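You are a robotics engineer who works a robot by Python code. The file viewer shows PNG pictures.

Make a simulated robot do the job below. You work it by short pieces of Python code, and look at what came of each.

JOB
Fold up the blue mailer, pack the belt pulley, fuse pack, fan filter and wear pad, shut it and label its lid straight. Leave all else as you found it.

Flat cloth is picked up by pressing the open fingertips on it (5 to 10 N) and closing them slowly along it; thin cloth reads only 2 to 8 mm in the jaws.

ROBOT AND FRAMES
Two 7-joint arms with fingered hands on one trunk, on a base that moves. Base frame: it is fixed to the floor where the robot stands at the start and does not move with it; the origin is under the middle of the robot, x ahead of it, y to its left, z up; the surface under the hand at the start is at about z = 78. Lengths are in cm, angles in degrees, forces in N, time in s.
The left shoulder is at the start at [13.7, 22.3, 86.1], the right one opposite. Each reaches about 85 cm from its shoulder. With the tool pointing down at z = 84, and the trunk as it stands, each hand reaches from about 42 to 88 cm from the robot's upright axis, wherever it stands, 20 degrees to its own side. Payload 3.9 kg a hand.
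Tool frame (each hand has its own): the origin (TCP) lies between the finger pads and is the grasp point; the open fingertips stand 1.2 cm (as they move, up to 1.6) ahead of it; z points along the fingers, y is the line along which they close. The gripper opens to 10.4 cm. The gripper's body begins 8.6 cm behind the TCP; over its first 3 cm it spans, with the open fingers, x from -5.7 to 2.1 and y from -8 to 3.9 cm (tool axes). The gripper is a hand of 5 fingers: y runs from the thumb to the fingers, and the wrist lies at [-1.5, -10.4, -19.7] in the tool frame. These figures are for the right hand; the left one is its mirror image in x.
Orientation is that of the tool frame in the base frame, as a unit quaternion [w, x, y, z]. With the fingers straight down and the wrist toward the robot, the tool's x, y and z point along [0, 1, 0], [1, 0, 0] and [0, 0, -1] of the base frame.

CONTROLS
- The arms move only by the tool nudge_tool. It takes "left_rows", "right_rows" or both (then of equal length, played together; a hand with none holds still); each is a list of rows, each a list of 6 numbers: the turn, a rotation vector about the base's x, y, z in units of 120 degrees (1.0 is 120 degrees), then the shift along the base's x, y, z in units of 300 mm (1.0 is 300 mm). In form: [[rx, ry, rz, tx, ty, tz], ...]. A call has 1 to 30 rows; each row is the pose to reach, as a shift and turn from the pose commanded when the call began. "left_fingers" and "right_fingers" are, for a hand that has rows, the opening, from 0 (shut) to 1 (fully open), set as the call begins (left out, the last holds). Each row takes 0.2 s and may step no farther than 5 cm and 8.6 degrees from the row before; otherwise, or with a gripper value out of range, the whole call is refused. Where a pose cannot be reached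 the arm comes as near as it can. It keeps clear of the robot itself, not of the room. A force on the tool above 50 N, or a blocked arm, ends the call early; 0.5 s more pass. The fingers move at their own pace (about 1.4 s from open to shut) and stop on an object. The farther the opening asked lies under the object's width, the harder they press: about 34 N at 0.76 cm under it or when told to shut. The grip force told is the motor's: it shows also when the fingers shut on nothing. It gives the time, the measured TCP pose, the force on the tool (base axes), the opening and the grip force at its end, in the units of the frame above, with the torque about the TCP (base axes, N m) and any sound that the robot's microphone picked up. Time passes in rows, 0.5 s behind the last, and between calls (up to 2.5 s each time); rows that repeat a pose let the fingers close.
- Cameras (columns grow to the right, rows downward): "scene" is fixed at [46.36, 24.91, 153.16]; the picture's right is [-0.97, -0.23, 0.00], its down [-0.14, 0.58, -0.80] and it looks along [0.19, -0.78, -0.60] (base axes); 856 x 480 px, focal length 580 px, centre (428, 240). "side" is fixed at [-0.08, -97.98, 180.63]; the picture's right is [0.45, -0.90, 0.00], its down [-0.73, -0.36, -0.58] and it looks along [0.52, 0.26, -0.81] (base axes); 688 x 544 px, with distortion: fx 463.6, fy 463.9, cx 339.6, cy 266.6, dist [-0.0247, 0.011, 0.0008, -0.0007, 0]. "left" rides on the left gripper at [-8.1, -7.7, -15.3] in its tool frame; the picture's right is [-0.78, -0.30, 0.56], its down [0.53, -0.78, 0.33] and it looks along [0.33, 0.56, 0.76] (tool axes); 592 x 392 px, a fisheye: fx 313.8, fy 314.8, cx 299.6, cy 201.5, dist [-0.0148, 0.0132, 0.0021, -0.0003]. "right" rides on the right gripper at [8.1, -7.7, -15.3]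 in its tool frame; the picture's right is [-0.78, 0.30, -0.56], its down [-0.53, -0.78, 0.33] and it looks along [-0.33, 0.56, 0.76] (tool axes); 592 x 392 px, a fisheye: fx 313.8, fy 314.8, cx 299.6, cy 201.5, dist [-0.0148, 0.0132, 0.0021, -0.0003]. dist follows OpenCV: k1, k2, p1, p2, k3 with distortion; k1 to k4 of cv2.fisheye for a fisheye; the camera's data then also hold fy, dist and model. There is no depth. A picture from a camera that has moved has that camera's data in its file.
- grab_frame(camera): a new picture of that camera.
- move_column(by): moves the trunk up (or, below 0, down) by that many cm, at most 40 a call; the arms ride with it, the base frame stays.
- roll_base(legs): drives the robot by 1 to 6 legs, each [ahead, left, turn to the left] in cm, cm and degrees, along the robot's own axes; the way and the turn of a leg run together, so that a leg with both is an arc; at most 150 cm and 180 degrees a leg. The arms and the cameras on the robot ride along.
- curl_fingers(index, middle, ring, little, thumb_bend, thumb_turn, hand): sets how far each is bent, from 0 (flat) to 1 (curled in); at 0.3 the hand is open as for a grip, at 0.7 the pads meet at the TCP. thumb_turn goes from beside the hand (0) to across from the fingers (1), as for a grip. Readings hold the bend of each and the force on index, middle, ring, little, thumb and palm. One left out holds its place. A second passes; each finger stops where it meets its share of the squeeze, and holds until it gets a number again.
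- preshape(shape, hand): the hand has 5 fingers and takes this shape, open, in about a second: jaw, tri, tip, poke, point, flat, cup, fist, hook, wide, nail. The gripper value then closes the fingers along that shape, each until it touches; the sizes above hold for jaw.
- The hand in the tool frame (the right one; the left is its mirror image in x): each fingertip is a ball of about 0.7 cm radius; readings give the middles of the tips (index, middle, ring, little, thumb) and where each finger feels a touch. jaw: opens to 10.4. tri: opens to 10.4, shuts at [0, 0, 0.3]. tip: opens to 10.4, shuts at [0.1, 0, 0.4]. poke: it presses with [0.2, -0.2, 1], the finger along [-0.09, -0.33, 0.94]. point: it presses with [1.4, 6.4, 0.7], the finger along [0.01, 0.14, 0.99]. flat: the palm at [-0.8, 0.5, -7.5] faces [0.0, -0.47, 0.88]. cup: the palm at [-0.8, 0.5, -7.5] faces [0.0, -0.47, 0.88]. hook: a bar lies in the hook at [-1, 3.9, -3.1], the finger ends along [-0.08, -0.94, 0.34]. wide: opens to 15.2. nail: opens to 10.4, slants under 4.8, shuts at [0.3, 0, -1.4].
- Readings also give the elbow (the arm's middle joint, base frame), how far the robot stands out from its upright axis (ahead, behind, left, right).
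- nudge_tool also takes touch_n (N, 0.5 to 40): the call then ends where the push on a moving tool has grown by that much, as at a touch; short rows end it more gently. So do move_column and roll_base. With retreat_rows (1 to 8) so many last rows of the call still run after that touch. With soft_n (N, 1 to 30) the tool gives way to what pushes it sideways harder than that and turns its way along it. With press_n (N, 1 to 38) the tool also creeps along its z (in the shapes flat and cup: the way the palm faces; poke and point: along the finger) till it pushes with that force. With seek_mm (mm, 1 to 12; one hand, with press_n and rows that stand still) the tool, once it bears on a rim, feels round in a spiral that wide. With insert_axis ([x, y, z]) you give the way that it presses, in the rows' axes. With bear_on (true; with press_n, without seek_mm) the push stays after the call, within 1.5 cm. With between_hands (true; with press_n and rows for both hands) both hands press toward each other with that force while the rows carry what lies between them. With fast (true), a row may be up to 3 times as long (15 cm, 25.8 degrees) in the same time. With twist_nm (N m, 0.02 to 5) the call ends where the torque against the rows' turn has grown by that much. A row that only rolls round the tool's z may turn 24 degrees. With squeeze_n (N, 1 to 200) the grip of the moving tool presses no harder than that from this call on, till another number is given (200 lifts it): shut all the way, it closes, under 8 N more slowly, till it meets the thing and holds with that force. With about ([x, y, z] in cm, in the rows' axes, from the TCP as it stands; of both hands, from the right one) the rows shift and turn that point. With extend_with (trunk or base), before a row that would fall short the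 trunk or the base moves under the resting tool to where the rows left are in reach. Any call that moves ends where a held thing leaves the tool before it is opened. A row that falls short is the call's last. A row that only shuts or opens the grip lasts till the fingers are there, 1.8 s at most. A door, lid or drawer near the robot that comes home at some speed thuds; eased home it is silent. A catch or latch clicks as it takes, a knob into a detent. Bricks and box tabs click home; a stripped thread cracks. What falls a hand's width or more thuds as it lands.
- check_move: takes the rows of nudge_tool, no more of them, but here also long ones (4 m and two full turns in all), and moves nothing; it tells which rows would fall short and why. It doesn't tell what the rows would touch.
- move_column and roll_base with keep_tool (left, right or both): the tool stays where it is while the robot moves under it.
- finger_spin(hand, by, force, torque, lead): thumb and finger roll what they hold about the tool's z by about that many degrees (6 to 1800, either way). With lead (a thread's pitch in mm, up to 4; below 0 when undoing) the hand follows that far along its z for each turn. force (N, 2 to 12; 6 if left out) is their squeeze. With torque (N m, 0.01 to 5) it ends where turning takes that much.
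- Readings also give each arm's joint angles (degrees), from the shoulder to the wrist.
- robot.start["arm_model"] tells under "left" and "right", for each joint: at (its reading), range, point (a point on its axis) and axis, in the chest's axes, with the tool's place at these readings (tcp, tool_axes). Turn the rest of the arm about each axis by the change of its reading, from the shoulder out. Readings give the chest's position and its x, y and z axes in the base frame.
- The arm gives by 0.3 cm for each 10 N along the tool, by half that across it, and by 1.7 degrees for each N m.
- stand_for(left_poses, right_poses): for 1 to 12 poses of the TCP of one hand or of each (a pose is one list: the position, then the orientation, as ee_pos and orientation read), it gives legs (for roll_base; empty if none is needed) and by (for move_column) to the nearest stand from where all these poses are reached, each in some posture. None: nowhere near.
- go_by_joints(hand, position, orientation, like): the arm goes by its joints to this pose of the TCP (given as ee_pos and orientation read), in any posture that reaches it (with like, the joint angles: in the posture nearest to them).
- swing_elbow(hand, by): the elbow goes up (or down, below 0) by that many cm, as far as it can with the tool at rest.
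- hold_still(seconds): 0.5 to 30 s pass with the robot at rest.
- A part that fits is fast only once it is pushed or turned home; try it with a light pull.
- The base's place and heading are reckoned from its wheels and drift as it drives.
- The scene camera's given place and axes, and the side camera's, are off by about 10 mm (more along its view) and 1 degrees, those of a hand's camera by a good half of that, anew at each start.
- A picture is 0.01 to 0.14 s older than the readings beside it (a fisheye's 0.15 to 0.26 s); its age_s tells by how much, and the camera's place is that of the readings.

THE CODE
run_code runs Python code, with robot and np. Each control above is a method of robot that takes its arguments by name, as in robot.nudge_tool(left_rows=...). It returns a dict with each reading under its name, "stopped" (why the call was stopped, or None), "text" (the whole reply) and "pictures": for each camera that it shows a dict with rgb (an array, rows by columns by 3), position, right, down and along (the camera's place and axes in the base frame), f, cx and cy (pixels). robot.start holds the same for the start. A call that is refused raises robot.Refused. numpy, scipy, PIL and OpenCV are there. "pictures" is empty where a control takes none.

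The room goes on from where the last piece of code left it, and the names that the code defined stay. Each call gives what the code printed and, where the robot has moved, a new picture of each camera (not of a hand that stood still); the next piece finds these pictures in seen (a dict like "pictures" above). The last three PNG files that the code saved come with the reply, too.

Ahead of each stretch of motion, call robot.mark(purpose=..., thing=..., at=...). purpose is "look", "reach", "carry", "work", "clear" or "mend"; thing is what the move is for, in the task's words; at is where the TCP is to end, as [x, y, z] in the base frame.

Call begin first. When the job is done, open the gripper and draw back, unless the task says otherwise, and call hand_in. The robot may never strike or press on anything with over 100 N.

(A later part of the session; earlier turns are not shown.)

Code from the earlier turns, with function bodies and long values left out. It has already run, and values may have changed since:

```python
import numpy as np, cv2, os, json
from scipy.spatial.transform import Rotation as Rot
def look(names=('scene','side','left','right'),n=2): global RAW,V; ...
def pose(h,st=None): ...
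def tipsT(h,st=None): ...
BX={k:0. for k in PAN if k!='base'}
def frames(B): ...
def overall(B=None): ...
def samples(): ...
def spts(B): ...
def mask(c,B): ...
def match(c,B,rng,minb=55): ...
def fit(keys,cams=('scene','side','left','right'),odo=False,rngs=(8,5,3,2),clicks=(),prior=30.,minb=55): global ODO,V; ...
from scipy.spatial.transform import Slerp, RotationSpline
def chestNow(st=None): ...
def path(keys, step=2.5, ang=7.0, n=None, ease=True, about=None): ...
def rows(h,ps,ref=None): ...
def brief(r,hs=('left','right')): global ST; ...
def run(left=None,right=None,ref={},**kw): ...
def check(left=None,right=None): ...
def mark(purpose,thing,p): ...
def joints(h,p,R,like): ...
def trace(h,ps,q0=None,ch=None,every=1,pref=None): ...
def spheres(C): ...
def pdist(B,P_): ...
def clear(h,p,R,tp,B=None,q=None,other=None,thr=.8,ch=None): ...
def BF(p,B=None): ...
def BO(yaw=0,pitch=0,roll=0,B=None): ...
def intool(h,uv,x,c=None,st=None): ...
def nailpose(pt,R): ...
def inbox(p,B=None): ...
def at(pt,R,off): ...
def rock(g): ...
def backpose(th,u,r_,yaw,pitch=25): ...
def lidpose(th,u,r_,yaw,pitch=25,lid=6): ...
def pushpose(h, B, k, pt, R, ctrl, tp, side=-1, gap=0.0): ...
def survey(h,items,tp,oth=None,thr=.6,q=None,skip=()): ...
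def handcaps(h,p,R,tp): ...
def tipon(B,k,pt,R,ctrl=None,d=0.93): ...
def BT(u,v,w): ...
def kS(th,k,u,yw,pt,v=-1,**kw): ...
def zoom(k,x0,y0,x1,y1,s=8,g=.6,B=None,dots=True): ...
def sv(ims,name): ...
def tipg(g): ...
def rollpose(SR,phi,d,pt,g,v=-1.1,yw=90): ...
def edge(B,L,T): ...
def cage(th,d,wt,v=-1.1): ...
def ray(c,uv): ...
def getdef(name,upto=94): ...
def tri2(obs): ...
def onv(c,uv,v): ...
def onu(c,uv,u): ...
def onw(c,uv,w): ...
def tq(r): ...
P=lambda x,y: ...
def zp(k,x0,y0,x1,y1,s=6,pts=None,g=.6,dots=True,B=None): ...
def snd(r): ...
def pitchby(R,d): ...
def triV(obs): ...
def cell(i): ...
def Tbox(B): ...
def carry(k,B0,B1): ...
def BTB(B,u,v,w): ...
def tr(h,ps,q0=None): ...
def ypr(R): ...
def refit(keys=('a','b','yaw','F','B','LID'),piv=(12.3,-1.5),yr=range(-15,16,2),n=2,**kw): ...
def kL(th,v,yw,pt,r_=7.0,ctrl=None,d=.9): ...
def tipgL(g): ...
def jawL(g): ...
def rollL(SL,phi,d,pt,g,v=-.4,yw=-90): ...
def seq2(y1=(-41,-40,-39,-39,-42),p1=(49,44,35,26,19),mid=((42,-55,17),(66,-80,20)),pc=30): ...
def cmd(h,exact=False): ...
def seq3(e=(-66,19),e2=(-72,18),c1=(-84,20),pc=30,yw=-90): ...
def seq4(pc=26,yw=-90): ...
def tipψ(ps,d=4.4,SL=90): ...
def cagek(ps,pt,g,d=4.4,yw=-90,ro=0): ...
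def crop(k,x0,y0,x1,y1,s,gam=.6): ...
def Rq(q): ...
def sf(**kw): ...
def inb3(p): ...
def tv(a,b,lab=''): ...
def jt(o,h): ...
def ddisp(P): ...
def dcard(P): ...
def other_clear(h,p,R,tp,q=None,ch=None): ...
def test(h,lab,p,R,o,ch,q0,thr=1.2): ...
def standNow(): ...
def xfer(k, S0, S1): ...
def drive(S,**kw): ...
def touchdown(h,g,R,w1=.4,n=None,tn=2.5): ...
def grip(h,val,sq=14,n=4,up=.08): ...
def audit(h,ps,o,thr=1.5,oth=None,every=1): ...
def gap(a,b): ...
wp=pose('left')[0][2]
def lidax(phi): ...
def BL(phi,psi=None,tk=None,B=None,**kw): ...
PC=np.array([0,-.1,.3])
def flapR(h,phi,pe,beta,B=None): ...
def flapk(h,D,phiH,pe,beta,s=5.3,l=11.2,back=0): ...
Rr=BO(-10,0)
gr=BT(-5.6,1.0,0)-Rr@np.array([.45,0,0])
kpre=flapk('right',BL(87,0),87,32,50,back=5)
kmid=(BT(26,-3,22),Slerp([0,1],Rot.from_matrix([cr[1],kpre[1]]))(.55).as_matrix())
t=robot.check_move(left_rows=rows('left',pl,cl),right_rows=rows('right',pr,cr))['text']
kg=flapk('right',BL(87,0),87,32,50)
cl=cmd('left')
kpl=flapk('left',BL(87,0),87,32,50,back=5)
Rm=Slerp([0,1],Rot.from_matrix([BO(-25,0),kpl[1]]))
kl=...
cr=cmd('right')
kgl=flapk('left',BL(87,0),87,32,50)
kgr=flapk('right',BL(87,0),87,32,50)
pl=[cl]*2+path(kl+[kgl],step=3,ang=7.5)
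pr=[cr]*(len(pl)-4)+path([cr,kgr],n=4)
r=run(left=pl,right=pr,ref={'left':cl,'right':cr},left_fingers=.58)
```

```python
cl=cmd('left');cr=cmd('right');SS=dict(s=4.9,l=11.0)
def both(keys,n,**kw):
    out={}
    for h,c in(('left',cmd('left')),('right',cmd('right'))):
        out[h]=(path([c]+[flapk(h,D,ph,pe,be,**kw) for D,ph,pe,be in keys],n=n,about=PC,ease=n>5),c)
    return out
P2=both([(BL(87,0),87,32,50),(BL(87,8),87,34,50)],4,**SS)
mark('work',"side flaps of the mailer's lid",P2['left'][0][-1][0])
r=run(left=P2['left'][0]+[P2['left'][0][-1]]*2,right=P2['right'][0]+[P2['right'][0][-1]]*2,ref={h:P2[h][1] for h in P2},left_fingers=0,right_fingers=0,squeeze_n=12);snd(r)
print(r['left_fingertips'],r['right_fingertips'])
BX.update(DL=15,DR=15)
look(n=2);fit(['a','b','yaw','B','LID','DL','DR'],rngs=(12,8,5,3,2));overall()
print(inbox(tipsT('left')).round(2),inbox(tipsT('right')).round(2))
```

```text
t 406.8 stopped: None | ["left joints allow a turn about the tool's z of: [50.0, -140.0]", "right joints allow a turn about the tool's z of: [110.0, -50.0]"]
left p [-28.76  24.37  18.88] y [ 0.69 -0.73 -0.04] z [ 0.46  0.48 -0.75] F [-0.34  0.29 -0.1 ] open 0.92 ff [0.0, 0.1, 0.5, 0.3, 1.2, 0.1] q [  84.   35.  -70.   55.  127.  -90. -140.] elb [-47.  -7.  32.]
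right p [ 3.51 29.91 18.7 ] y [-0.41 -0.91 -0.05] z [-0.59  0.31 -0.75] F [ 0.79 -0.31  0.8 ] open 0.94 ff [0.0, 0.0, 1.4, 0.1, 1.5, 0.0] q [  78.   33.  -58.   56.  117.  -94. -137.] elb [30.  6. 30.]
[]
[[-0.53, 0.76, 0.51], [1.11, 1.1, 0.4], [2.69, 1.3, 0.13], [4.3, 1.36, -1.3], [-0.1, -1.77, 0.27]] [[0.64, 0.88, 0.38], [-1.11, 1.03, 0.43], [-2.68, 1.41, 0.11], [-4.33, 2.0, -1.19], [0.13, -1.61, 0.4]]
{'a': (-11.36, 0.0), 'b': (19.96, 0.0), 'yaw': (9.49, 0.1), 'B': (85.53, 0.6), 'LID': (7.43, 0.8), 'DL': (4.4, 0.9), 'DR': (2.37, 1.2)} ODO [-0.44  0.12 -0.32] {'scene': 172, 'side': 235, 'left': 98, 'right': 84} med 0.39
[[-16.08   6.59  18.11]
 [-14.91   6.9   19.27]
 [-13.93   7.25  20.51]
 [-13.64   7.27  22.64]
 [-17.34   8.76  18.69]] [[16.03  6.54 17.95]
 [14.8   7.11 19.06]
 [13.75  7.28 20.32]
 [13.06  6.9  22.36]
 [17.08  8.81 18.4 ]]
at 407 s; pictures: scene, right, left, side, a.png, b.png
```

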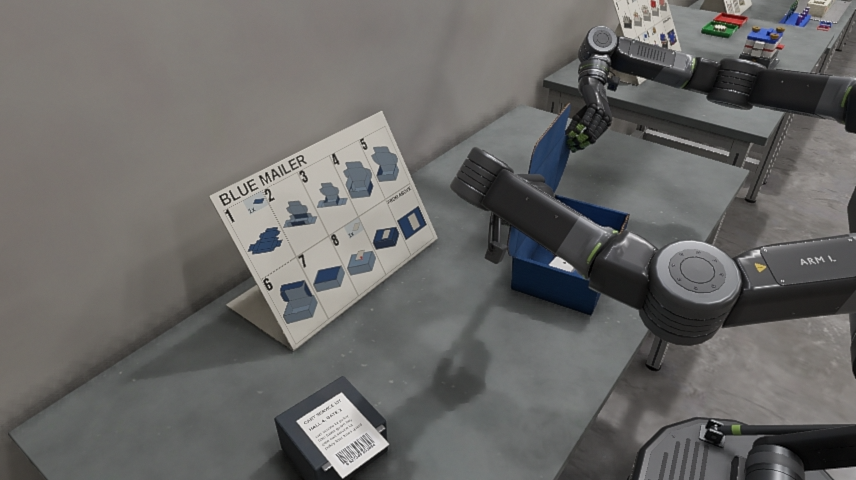

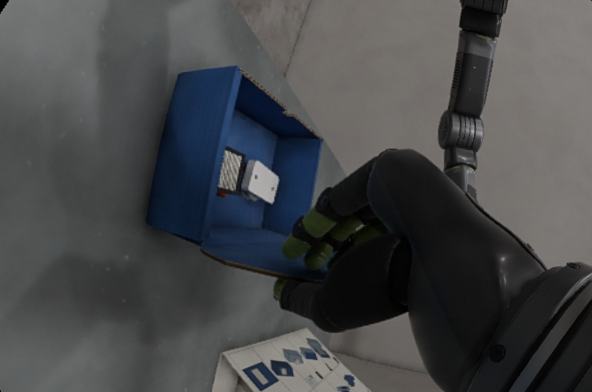

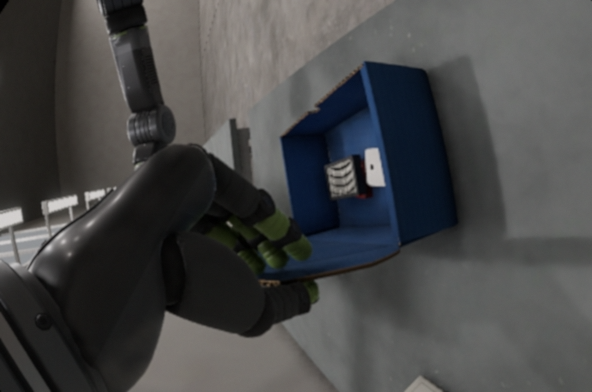

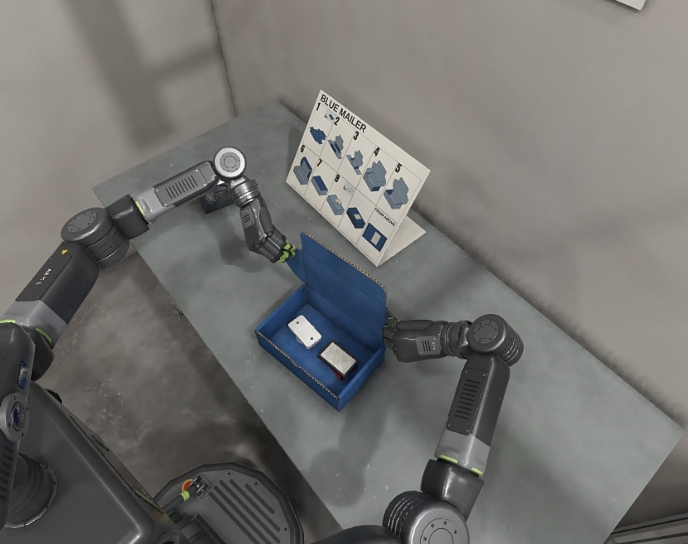

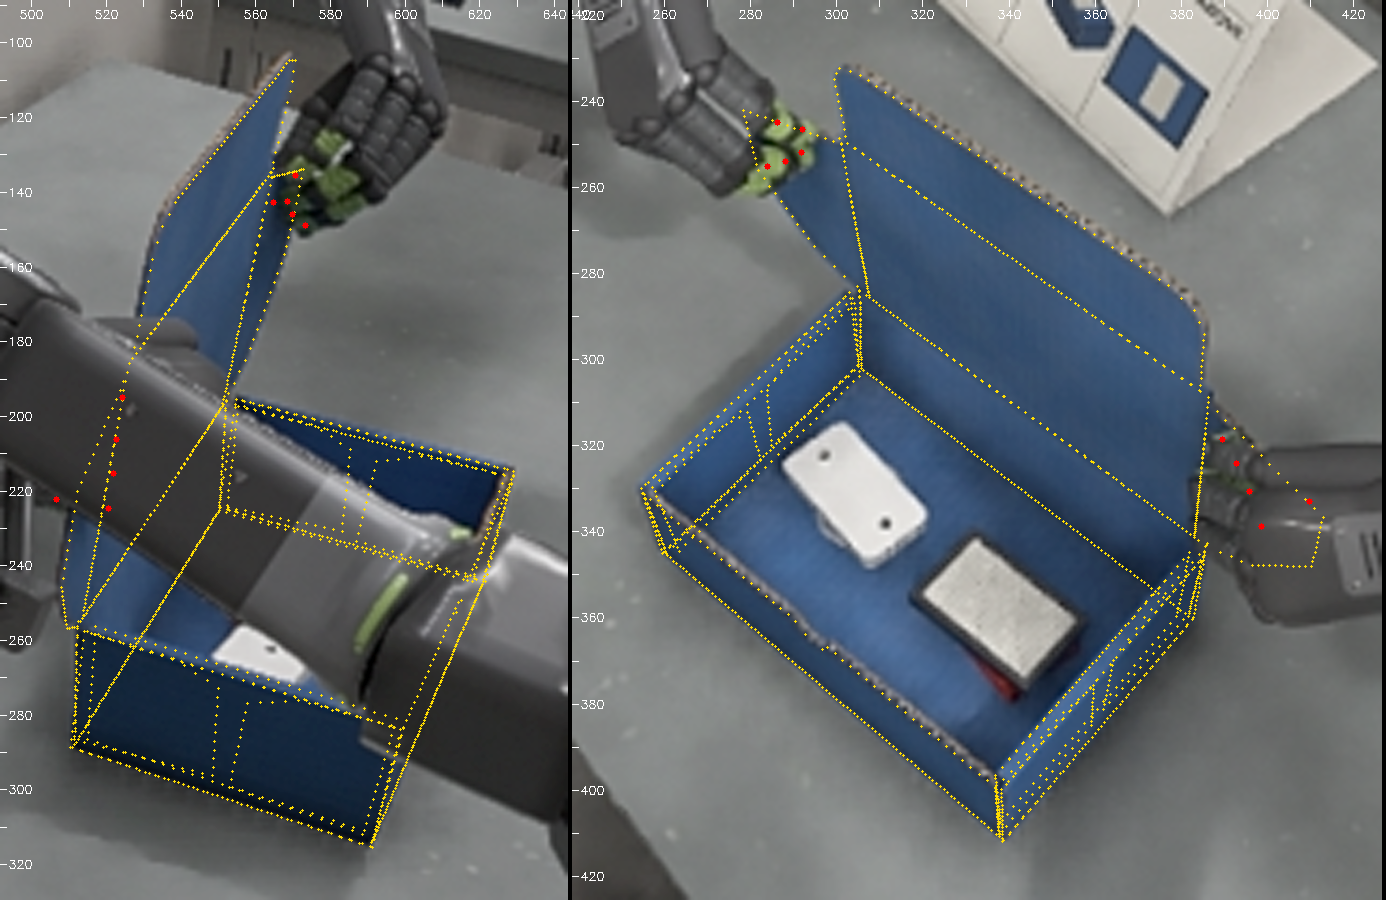

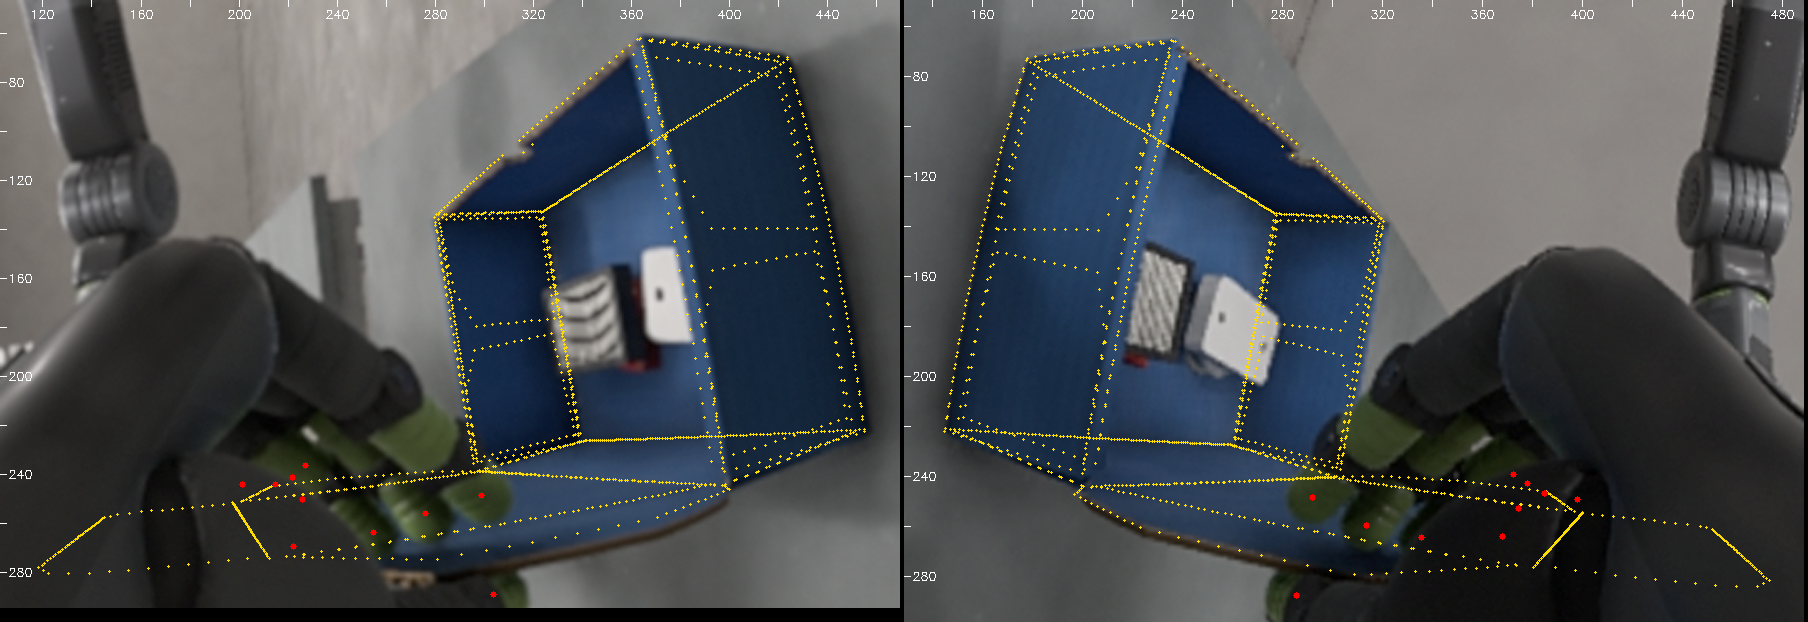

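```python
def bothp(keys,**kw):
    # one row per key
    return {h:([flapk(h,D,ph,pe,be,**kw) for D,ph,pe,be in keys],cmd(h)) for h in('left','right')}
def go2(P2,**kw):
    r=run(left=P2['left'][0],right=P2['right'][0],ref={h:P2[h][1] for h in P2},**kw);snd(r);return r
ps_=[9,10.5,13,16,20,25,31,37,44,51,57,60]
pe=lambda p:np.interp(p,[8,45,75,100],[34,60,80,97])
P2=bothp([(BL(87,p),87,pe(p),50) for p in ps_],**SS)
print(robot.check_move(left_rows=rows('left',*P2['left']),right_rows=rows('right',*P2['right']))['text'][:50])
r=go2(P2)
print(r['left_fingertips'],r['right_fingertips'])
BX.update(DL=60,DR=60)
look(n=2);fit(['a','b','yaw','B','LID','DL','DR'],rngs=(12,8,5,3,2));overall()
print(inbox(tipsT('left')).round(2),inbox(tipsT('right')).round(2))
```

```text
every row is in reach
left fingertips at the last 
t 409.9 stopped: None | ["left joints allow a turn about the tool's z of: [200.0, -30.0]", "right joints allow a turn about the tool's z of: [40.0, -200.0]"]
left p [-25.56  20.78  18.68] y [ 0.98 -0.18 -0.01] z [ 0.11  0.67 -0.73] F [-2.39 -0.27 -0.1 ] open 0.0 ff [5.3, 2.4, 0.1, 0.0, 10.0, 0.0] q [ 82.  54. -77. 100. 109. -46. -90.] elb [-54. -15.  32.]
right p [ 1.59 25.6  18.57] y [-0.87 -0.49 -0.01] z [-0.33  0.6  -0.73] F [ 2.47 -0.68  0.3 ] open 0.49 ff [4.7, 2.0, 0.0, 0.0, 8.6, 0.1] q [ 70.  51. -61.  99. 101. -54. -87.] elb [39.  0. 28.]
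[]
[[-0.78, -0.13, 0.24], [1.19, 0.33, 0.28], [2.64, 0.7, 0.02], [4.23, 0.67, -1.23], [0.03, -1.32, 0.21]] [[0.57, 0.11, 0.08], [-1.13, 0.56, 0.19], [-2.69, 1.1, -0.07], [-4.28, 0.65, -1.21], [0.09, -1.17, 0.16]]
{'a': (-11.17, 0.0), 'b': (19.69, 0.0), 'yaw': (10.46, 0.1), 'B': (83.78, 0.4), 'LID': (9.99, 0.5), 'DL': (59.31, 1.5), 'DR': (49.44, 0.6)} ODO [-0.44  0.12 -0.32] {'scene': 148, 'side': 233, 'left': 176, 'right': 168} med 0.33
[[-14.23   3.35  17.98]
 [-13.26   4.56  19.28]
 [-12.59   5.26  20.45]
 [-12.48   5.56  22.44]
 [-15.13   4.3   18.56]] [[13.63  3.12 18.12]
 [12.77  4.22 19.2 ]
 [11.93  4.95 20.44]
 [12.22  5.45 22.37]
 [14.71  3.91 18.4 ]]
at 410 s; pictures: scene, right, left, side, a.png, b.png
```

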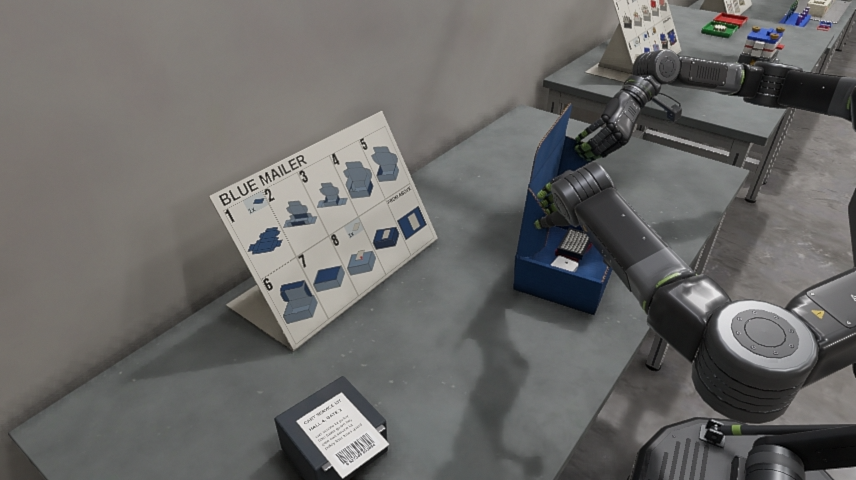

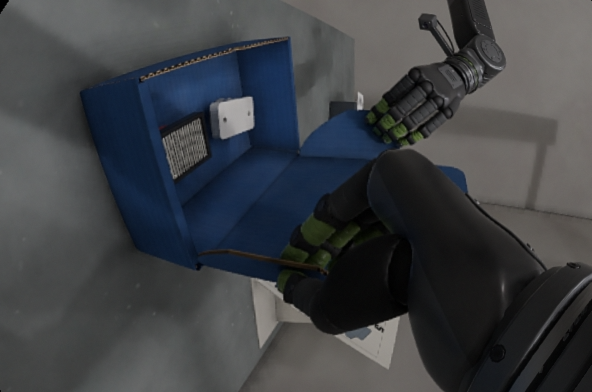

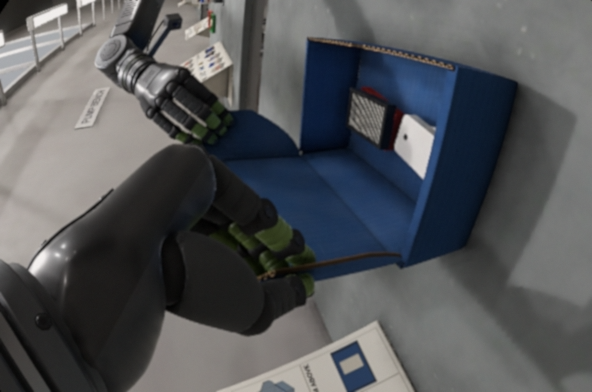

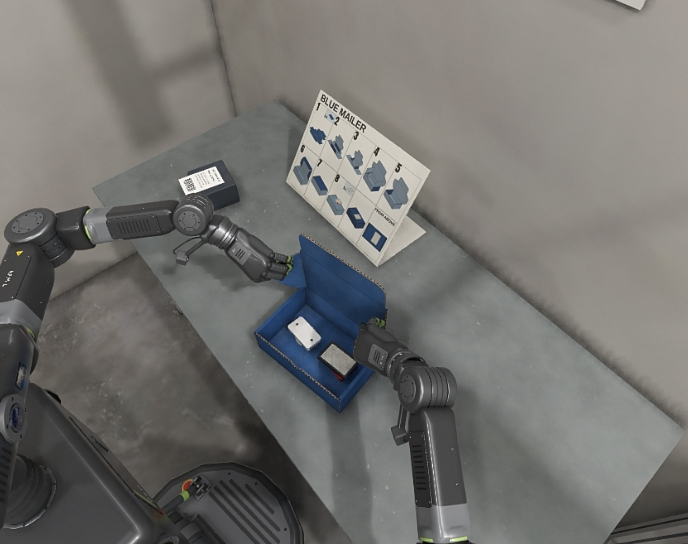

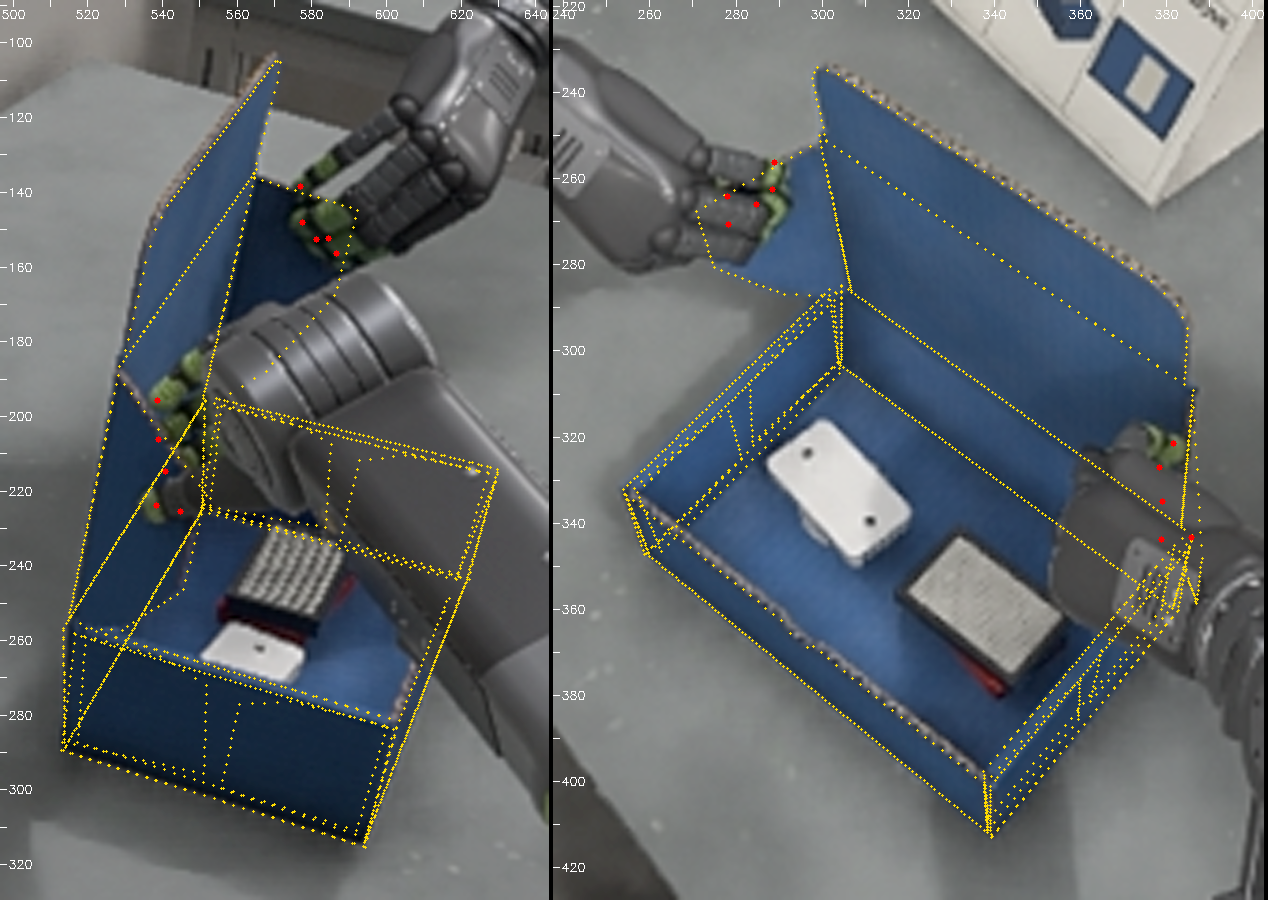

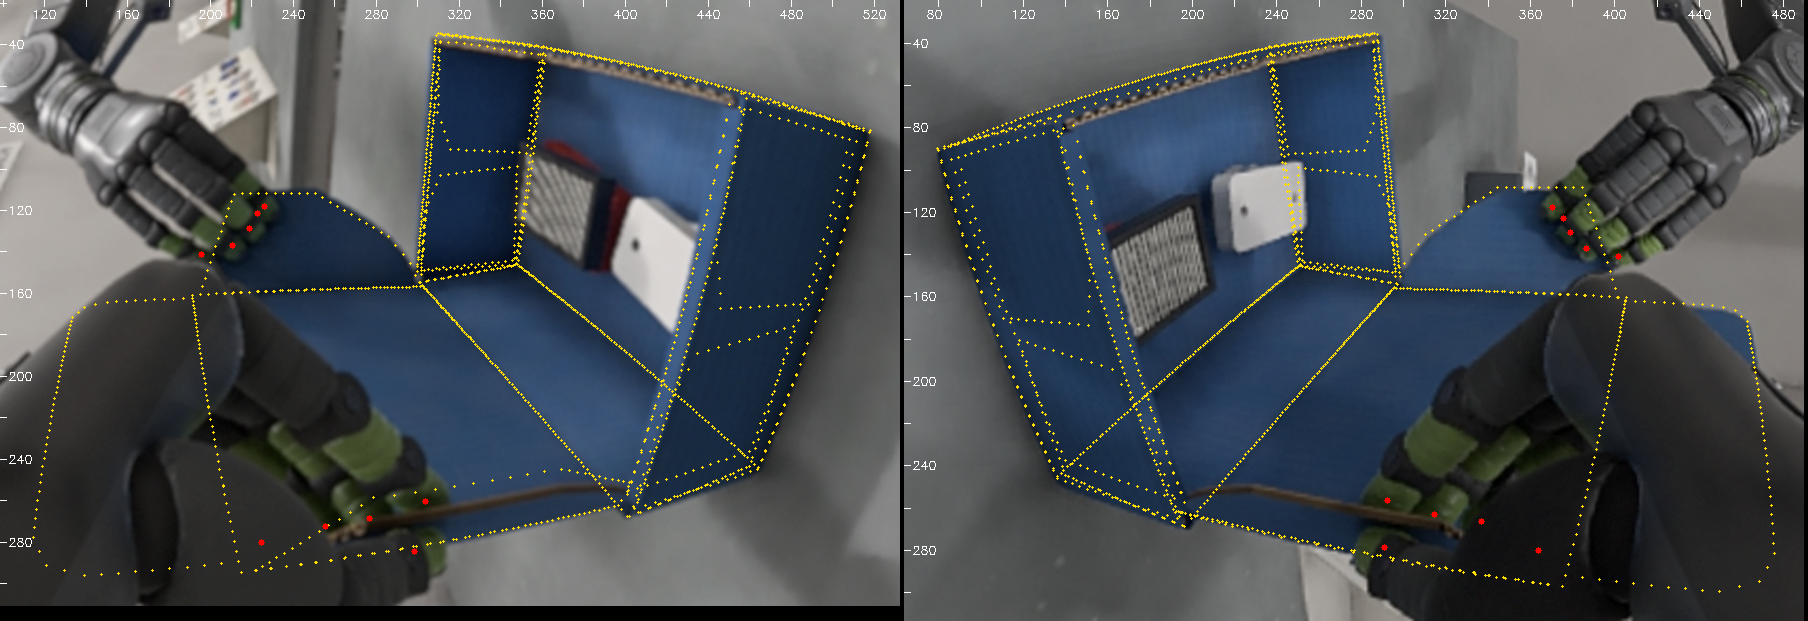

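```python
PC=np.array([0,-.6,.25]);BX['B']=84.5
for h,pan,sg in(('left','DL',-1),('right','DR',1)):
    p,R=pose(h);q=p+R@PC;Rl,tl=frames(BX)['LID'];x=(q-tl)@Rl;print(h,x.round(2),'psi',np.degrees(np.arctan2(x[2],abs(x[0])-11.5)).round(1),'s',np.hypot(x[2],abs(x[0])-11.5).round(2),'l',(x[1]-15.8).round(2))
SS=dict(s=4.95,l=10.9)
ps_=[57,63,70,77,84,90,96,100,102]
pe=lambda p:np.interp(p,[54,75,102],[70,82,96])
P2=bothp([(BL(86,p),86,pe(p),50) for p in ps_],**SS)
print([np.round(inbox(P2[h][0][0][0])-inbox(P2[h][1][0]),2) for h in P2])
print(robot.check_move(left_rows=rows('left',*P2['left']),right_rows=rows('right',*P2['right']))['text'][:50])
r=go2(P2)
print(r['left_fingertips'],r['right_fingertips'])
BX.update(DL=100,DR=100)
look(n=2);fit(['a','b','yaw','B','LID','DL','DR'],rngs=(12,8,5,3,2));overall()
print(inbox(tipsT('left')).round(2),inbox(tipsT('right')).round(2))
```

```text
left [-14.46  27.02   3.83] psi 52.3 s 4.84 l 11.22
right [14.13 26.93  4.04] psi 57.0 s 4.82 l 11.13
[array([ 0.15, -0.31, -0.26]), array([ 0.06, -0.  , -0.2 ])]
every row is in reach
left fingertips at the last 
t 412.2 stopped: None | ["left joints allow a turn about the tool's z of: [220.0, -170.0]", "right joints allow a turn about the tool's z of: [150.0, -220.0]"]
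left p [-21.5   20.8   18.27] y [0.96 0.28 0.01] z [-0.19  0.67 -0.72] F [-2.39 -1.03  0.8 ] open 0.02 ff [8.4, 0.0, 0.1, 0.1, 11.0, 0.1] q [ 85.  49. -85. 115.  54. -43. -19.] elb [-52. -13.  33.]
right p [-2.02 24.53 18.44] y [-1.   -0.07  0.  ] z [-0.05  0.69 -0.72] F [ 2.04 -1.19  2.1 ] open 0.26 ff [6.4, 0.1, 0.0, 0.0, 9.1, 0.1] q [ 71.  46. -66. 114.  56. -51. -32.] elb [37.  2. 28.]
[]
[[-0.47, -0.05, 0.32], [1.06, 0.09, 0.19], [2.71, 0.46, -0.1], [4.23, 0.67, -1.23], [-0.06, -1.42, 0.3]] [[0.67, 0.18, 0.32], [-0.97, 0.25, 0.28], [-2.69, 1.1, -0.07], [-4.25, 0.55, -1.14], [0.14, -1.2, 0.2]]
{'a': (-11.09, 0.0), 'b': (19.9, 0.0), 'yaw': (10.6, 0.1), 'B': (83.8, 0.4), 'LID': (11.57, 0.5), 'DL': (102.78, 1.0), 'DR': (106.56, 1.2)} ODO [-0.44  0.12 -0.32] {'scene': 214, 'side': 233, 'left': 79, 'right': 120} med 0.38
[[-10.09   2.68  17.71]
 [-10.06   3.71  18.87]
 [ -9.8    4.72  20.22]
 [ -9.64   5.05  22.09]
 [-11.49   2.83  18.  ]] [[ 9.56  2.65 17.75]
 [ 9.63  3.8  18.91]
 [ 8.9   4.89 20.36]
 [ 9.49  5.2  22.21]
 [10.97  2.79 18.19]]
at 412 s; pictures: scene, right, left, side, a.png, b.png
```

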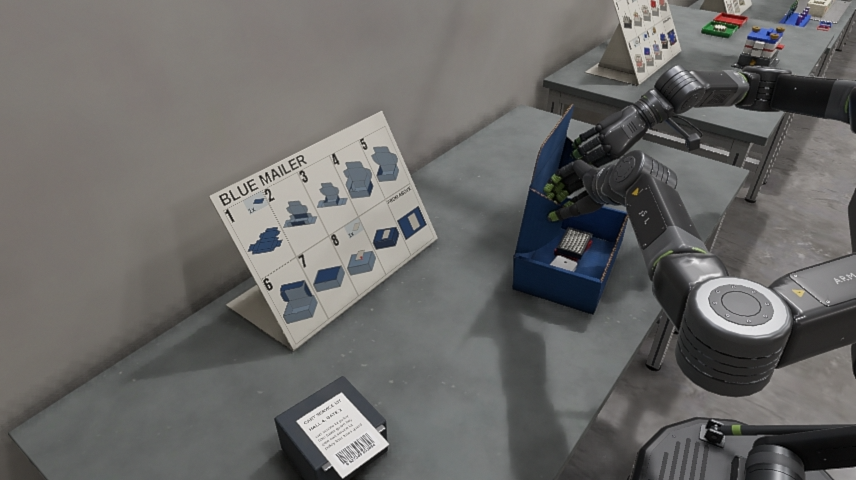

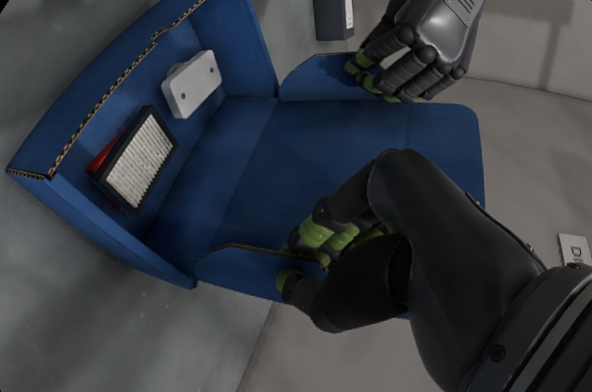

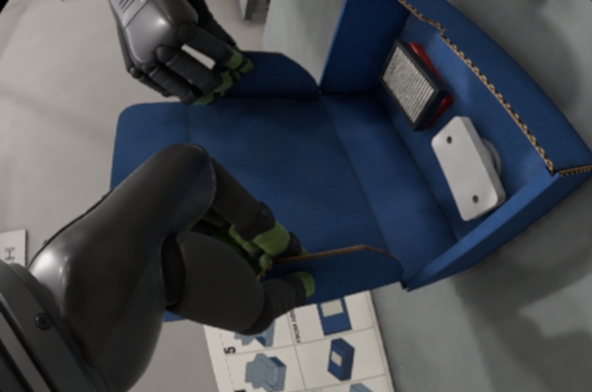

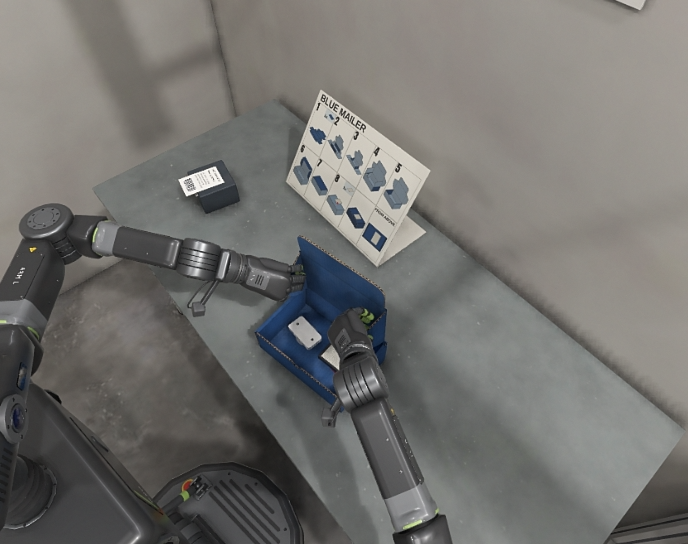

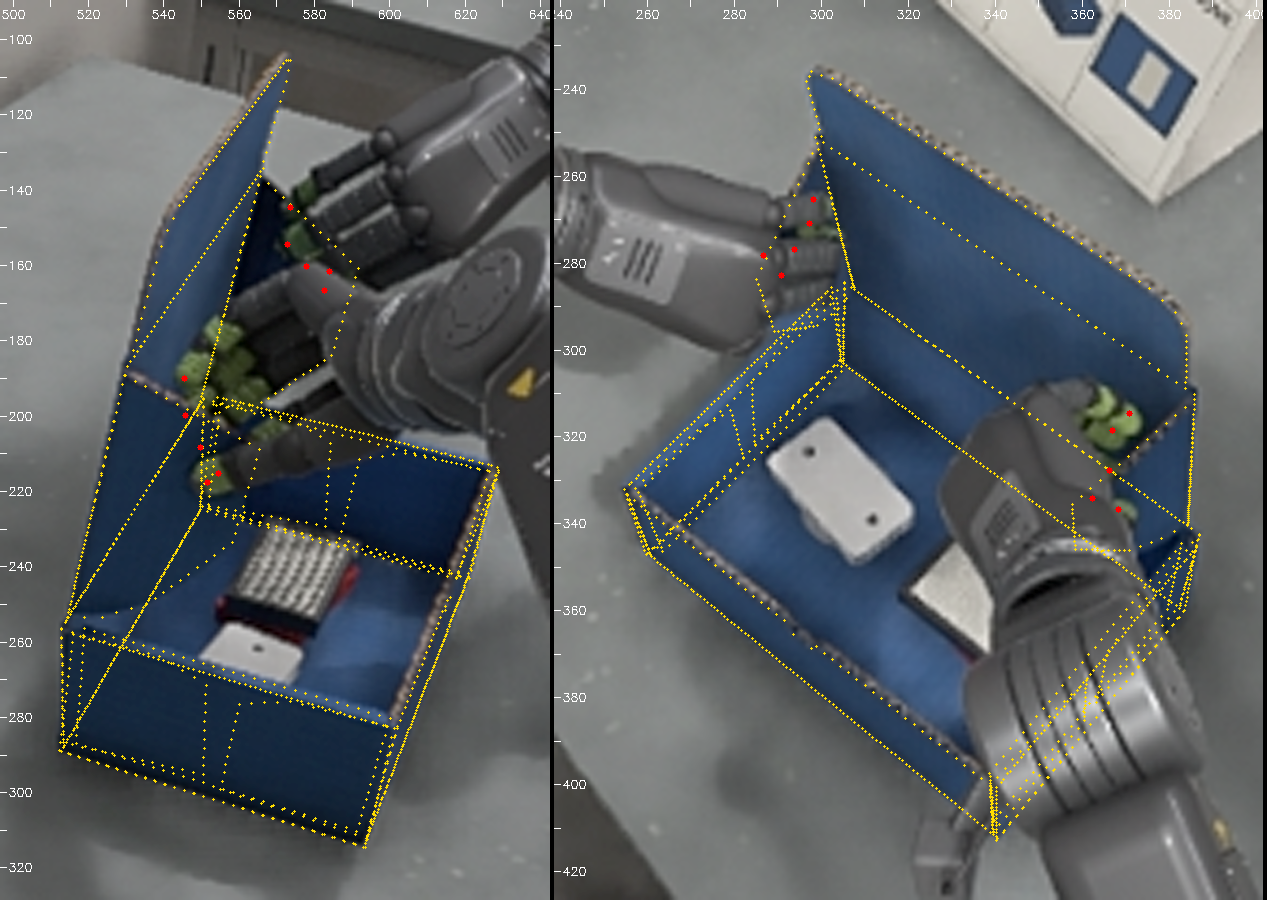

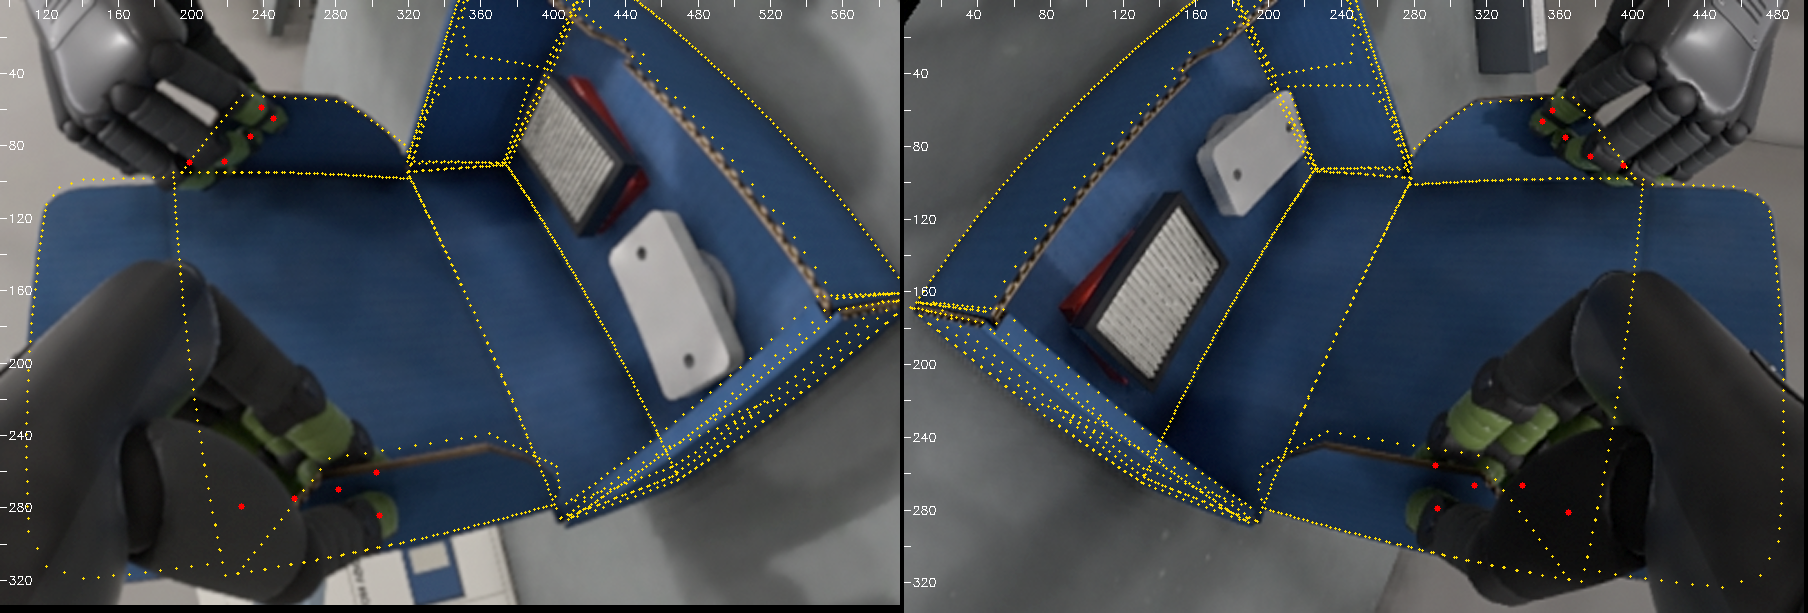

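```python
BX['B']=84.3;BX['LID']=11
GP={}
for h in('left','right'):
    p,R=pose(h);q=p+R@PC;Rl,tl=frames(BX)['LID'];x=(q-tl)@Rl;GP[h]=(np.degrees(np.arctan2(x[2],abs(x[0])-11.5)),np.hypot(x[2],abs(x[0])-11.5),x[1]-15.8);print(h,np.round(GP[h],2))
phs=[83,79.5,75,70,65,60,55,50,45,41,37.5,35,34]
def lowk(h,ph):
    f=(84.7-ph)/(84.7-34);D=BL(ph,GP[h][0]+(94-GP[h][0])*max(0,(58-ph)/24),B=dict(BX,B=84.3+2.5*f))
    return flapk(h,D,86-25*f,96-4*f,50,s=GP[h][1],l=GP[h][2]),D
P2={h:([lowk(h,ph)[0] for ph in phs],cmd(h)) for h in GP}
print([np.round(inbox(P2[h][0][0][0])-inbox(P2[h][1][0]),2) for h in P2])
for h in GP:
    e,Q=tr(h,P2[h][0]);tp=np.array(ST[h+'_fingertips'])
    for i in(6,9,12): print(h,phs[i],Q[i].round(),{k:v for k,v in clear(h,*P2[h][0][i],tp,lowk(h,phs[i])[1],Q[i],None,1.2).items() if k[-2:] not in('DL','DR')})
print(robot.check_move(left_rows=rows('left',*P2['left']),right_rows=rows('right',*P2['right']))['text'][:300])
```

```text
left [99.65  4.93 10.97]
right [103.12   4.9   11.13]
[array([ 0.  , -0.32, -0.18]), array([-0.07, -0.18, -0.05])]
left 55 [ 65.  53. -80. 128.  15. -42.  -8.] {'f3/LID': 0.8}
left 41 [ 53.  54. -78. 128.  -4. -39.  -5.] {'f3/LID': 0.5, 'f3/TK': 0.9, 'palm/TK': 1.1}
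left 34 [ 46.  54. -75. 127. -13. -36.  -3.] {'f3/LID': 0.3, 'f3/TK': 0.6, 'palm/TK': 0.6, 'th/SL': 1.1, 'th/TL': 1.1, 'th/IL': 1.1}
right 55 [ 53.  53. -65. 126.  25. -40. -24.] {'f3/LID': 0.6, 'f3/TK': 1.1}
right 41 [ 41.  54. -62. 127.   8. -34. -21.] {'f3/LID': 0.4, 'f3/TK': 0.8, 'palm/TK': 1.1}
right 34 [ 34.  53. -60. 126.  -1. -30. -20.] {'f3/LID': 0.3, 'f3/TK': 0.6, 'palm/TK': 0.6, 'th/TR': 1.1, 'th/IR': 1.1}
every row is in reach
left fingertips at the last pose, as now bent (base frame): [[37.7, -61.9, 87.5], [38.1, -62.1, 89.0], [38.3, -62.6, 90.6], [37.8, -62.6, 92.4], [38.1, -60.6, 87.9]]
right fingertips at the last pose, as now bent (base frame): [[33.0, -82.3, 87.3], [33.5, -82.3, 88.9], [34.0, -
at 412 s; pictures: scene, side
```

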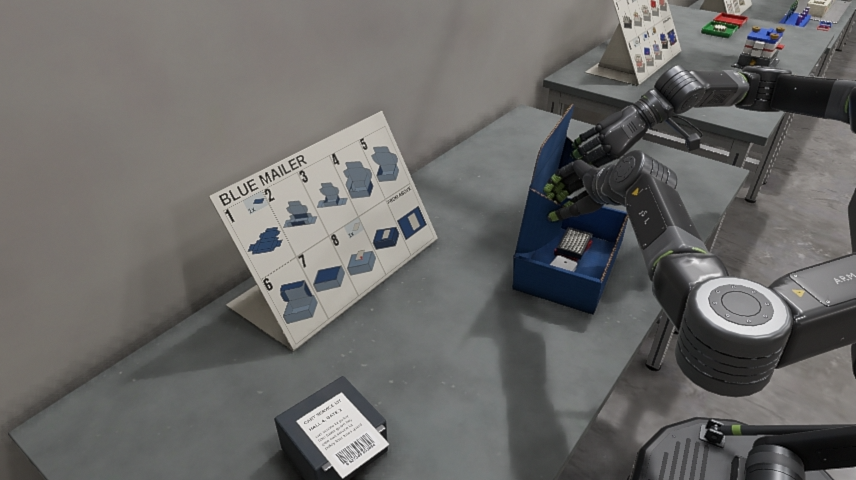

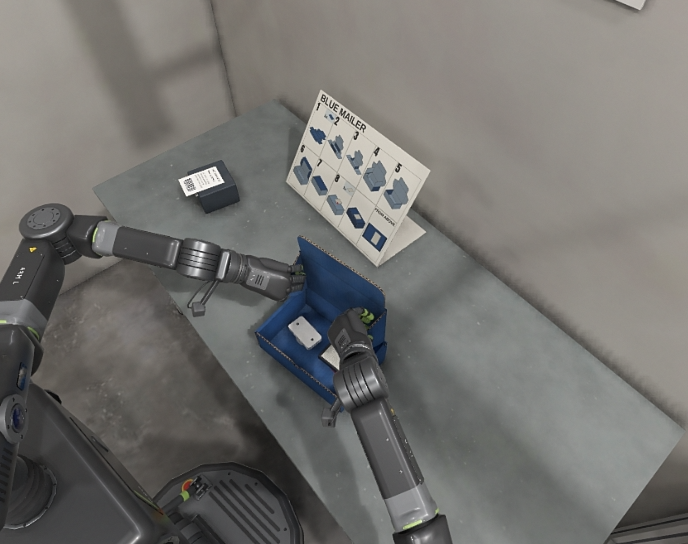

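```python
phs=[83,79.5,75,70,65,60,55,50,45,41,37,34,33]
def lowk(h,ph):
    f=(84.7-ph)/(84.7-33);D=BL(ph,GP[h][0]+(95-GP[h][0])*max(0,(58-ph)/25),B=dict(BX,B=84.3+2.5*f))
    return flapk(h,D,86-31*f,96-4*f,50,s=GP[h][1],l=GP[h][2]),D
P2={h:([lowk(h,ph)[0] for ph in phs],cmd(h)) for h in GP};ok=True
for h in GP:
    e,Q=tr(h,P2[h][0]);tp=np.array(ST[h+'_fingertips'])
    c={k:v for k,v in clear(h,*P2[h][0][-1],tp,lowk(h,phs[-1])[1],Q[-1],None,1.2).items() if k[-2:] not in('DL','DR')};print(h,c);ok&=min(c.values())>.25
t=robot.check_move(left_rows=rows('left',*P2['left']),right_rows=rows('right',*P2['right']))['text'];print(t[:40])
if ok and t.startswith('every'):
    mark('work',"lid of the blue mailer",P2['left'][0][-1][0])
    r=go2(P2)
    BX.update(lowk('left',33)[1])
    look(n=2);fit(['a','b','yaw','B','LID','TK'],rngs=(12,8,5,3,2));overall()
    print('phi',180-BX['B']-BX['LID'],inbox(tipsT('left')).round(2),inbox(tipsT('right')).round(2))
```

```text
left {'f3/LID': 0.6, 'f3/TK': 1.0, 'th/SL': 1.0, 'th/TL': 0.9, 'f0/TL': 1.1, 'th/IL': 0.9, 'f0/IL': 1.1}
right {'f3/LID': 0.5, 'f3/TK': 0.9, 'th/SR': 1.1, 'th/TR': 0.9, 'th/IR': 0.9}
every row is in reach
left fingertips at
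t 415.2 stopped: None | ["left joints allow a turn about the tool's z of: [190.0, -160.0]", "right joints allow a turn about the tool's z of: [70.0, -190.0]"]
left p [-20.67  14.26   9.7 ] y [0.98 0.21 0.02] z [-0.2   0.95 -0.25] F [-1.27 -0.33  0.2 ] open 0.03 ff [7.8, 1.3, 0.0, 0.0, 9.7, 0.0] q [ 42.  53. -75. 126. -28. -36.   3.] elb [-52. -22.  20.]
right p [-0.07 18.05  9.77] y [-0.99 -0.15  0.02] z [-0.15  0.95 -0.25] F [1.15 0.61 3.  ] open 0.38 ff [6.5, 0.9, 0.1, 0.0, 9.3, 0.0] q [ 27.  51. -55. 125. -13. -26. -18.] elb [ 41. -11.  17.]
[]
{'a': (-11.05, 0.0), 'b': (19.98, 0.0), 'yaw': (10.73, 0.1), 'B': (89.06, 0.3), 'LID': (55.37, 0.4), 'TK': (2.82, 0.8)} ODO [-0.44  0.12 -0.32] {'scene': 190, 'side': 206, 'left': 79, 'right': 123} med 0.25
phi 35.564717460429044 [[-10.51  -3.62   9.44]
 [-10.41  -3.41  10.61]
 [ -9.94  -3.27  12.33]
 [ -9.92  -3.94  14.12]
 [-11.8   -3.52   9.78]] [[10.24 -3.8   9.04]
 [10.3  -3.49 10.76]
 [ 9.4  -3.3  12.41]
 [10.1  -3.96 14.12]
 [11.46 -3.7   9.56]]
at 415 s; pictures: scene, right, left, side, a.png, b.png
```

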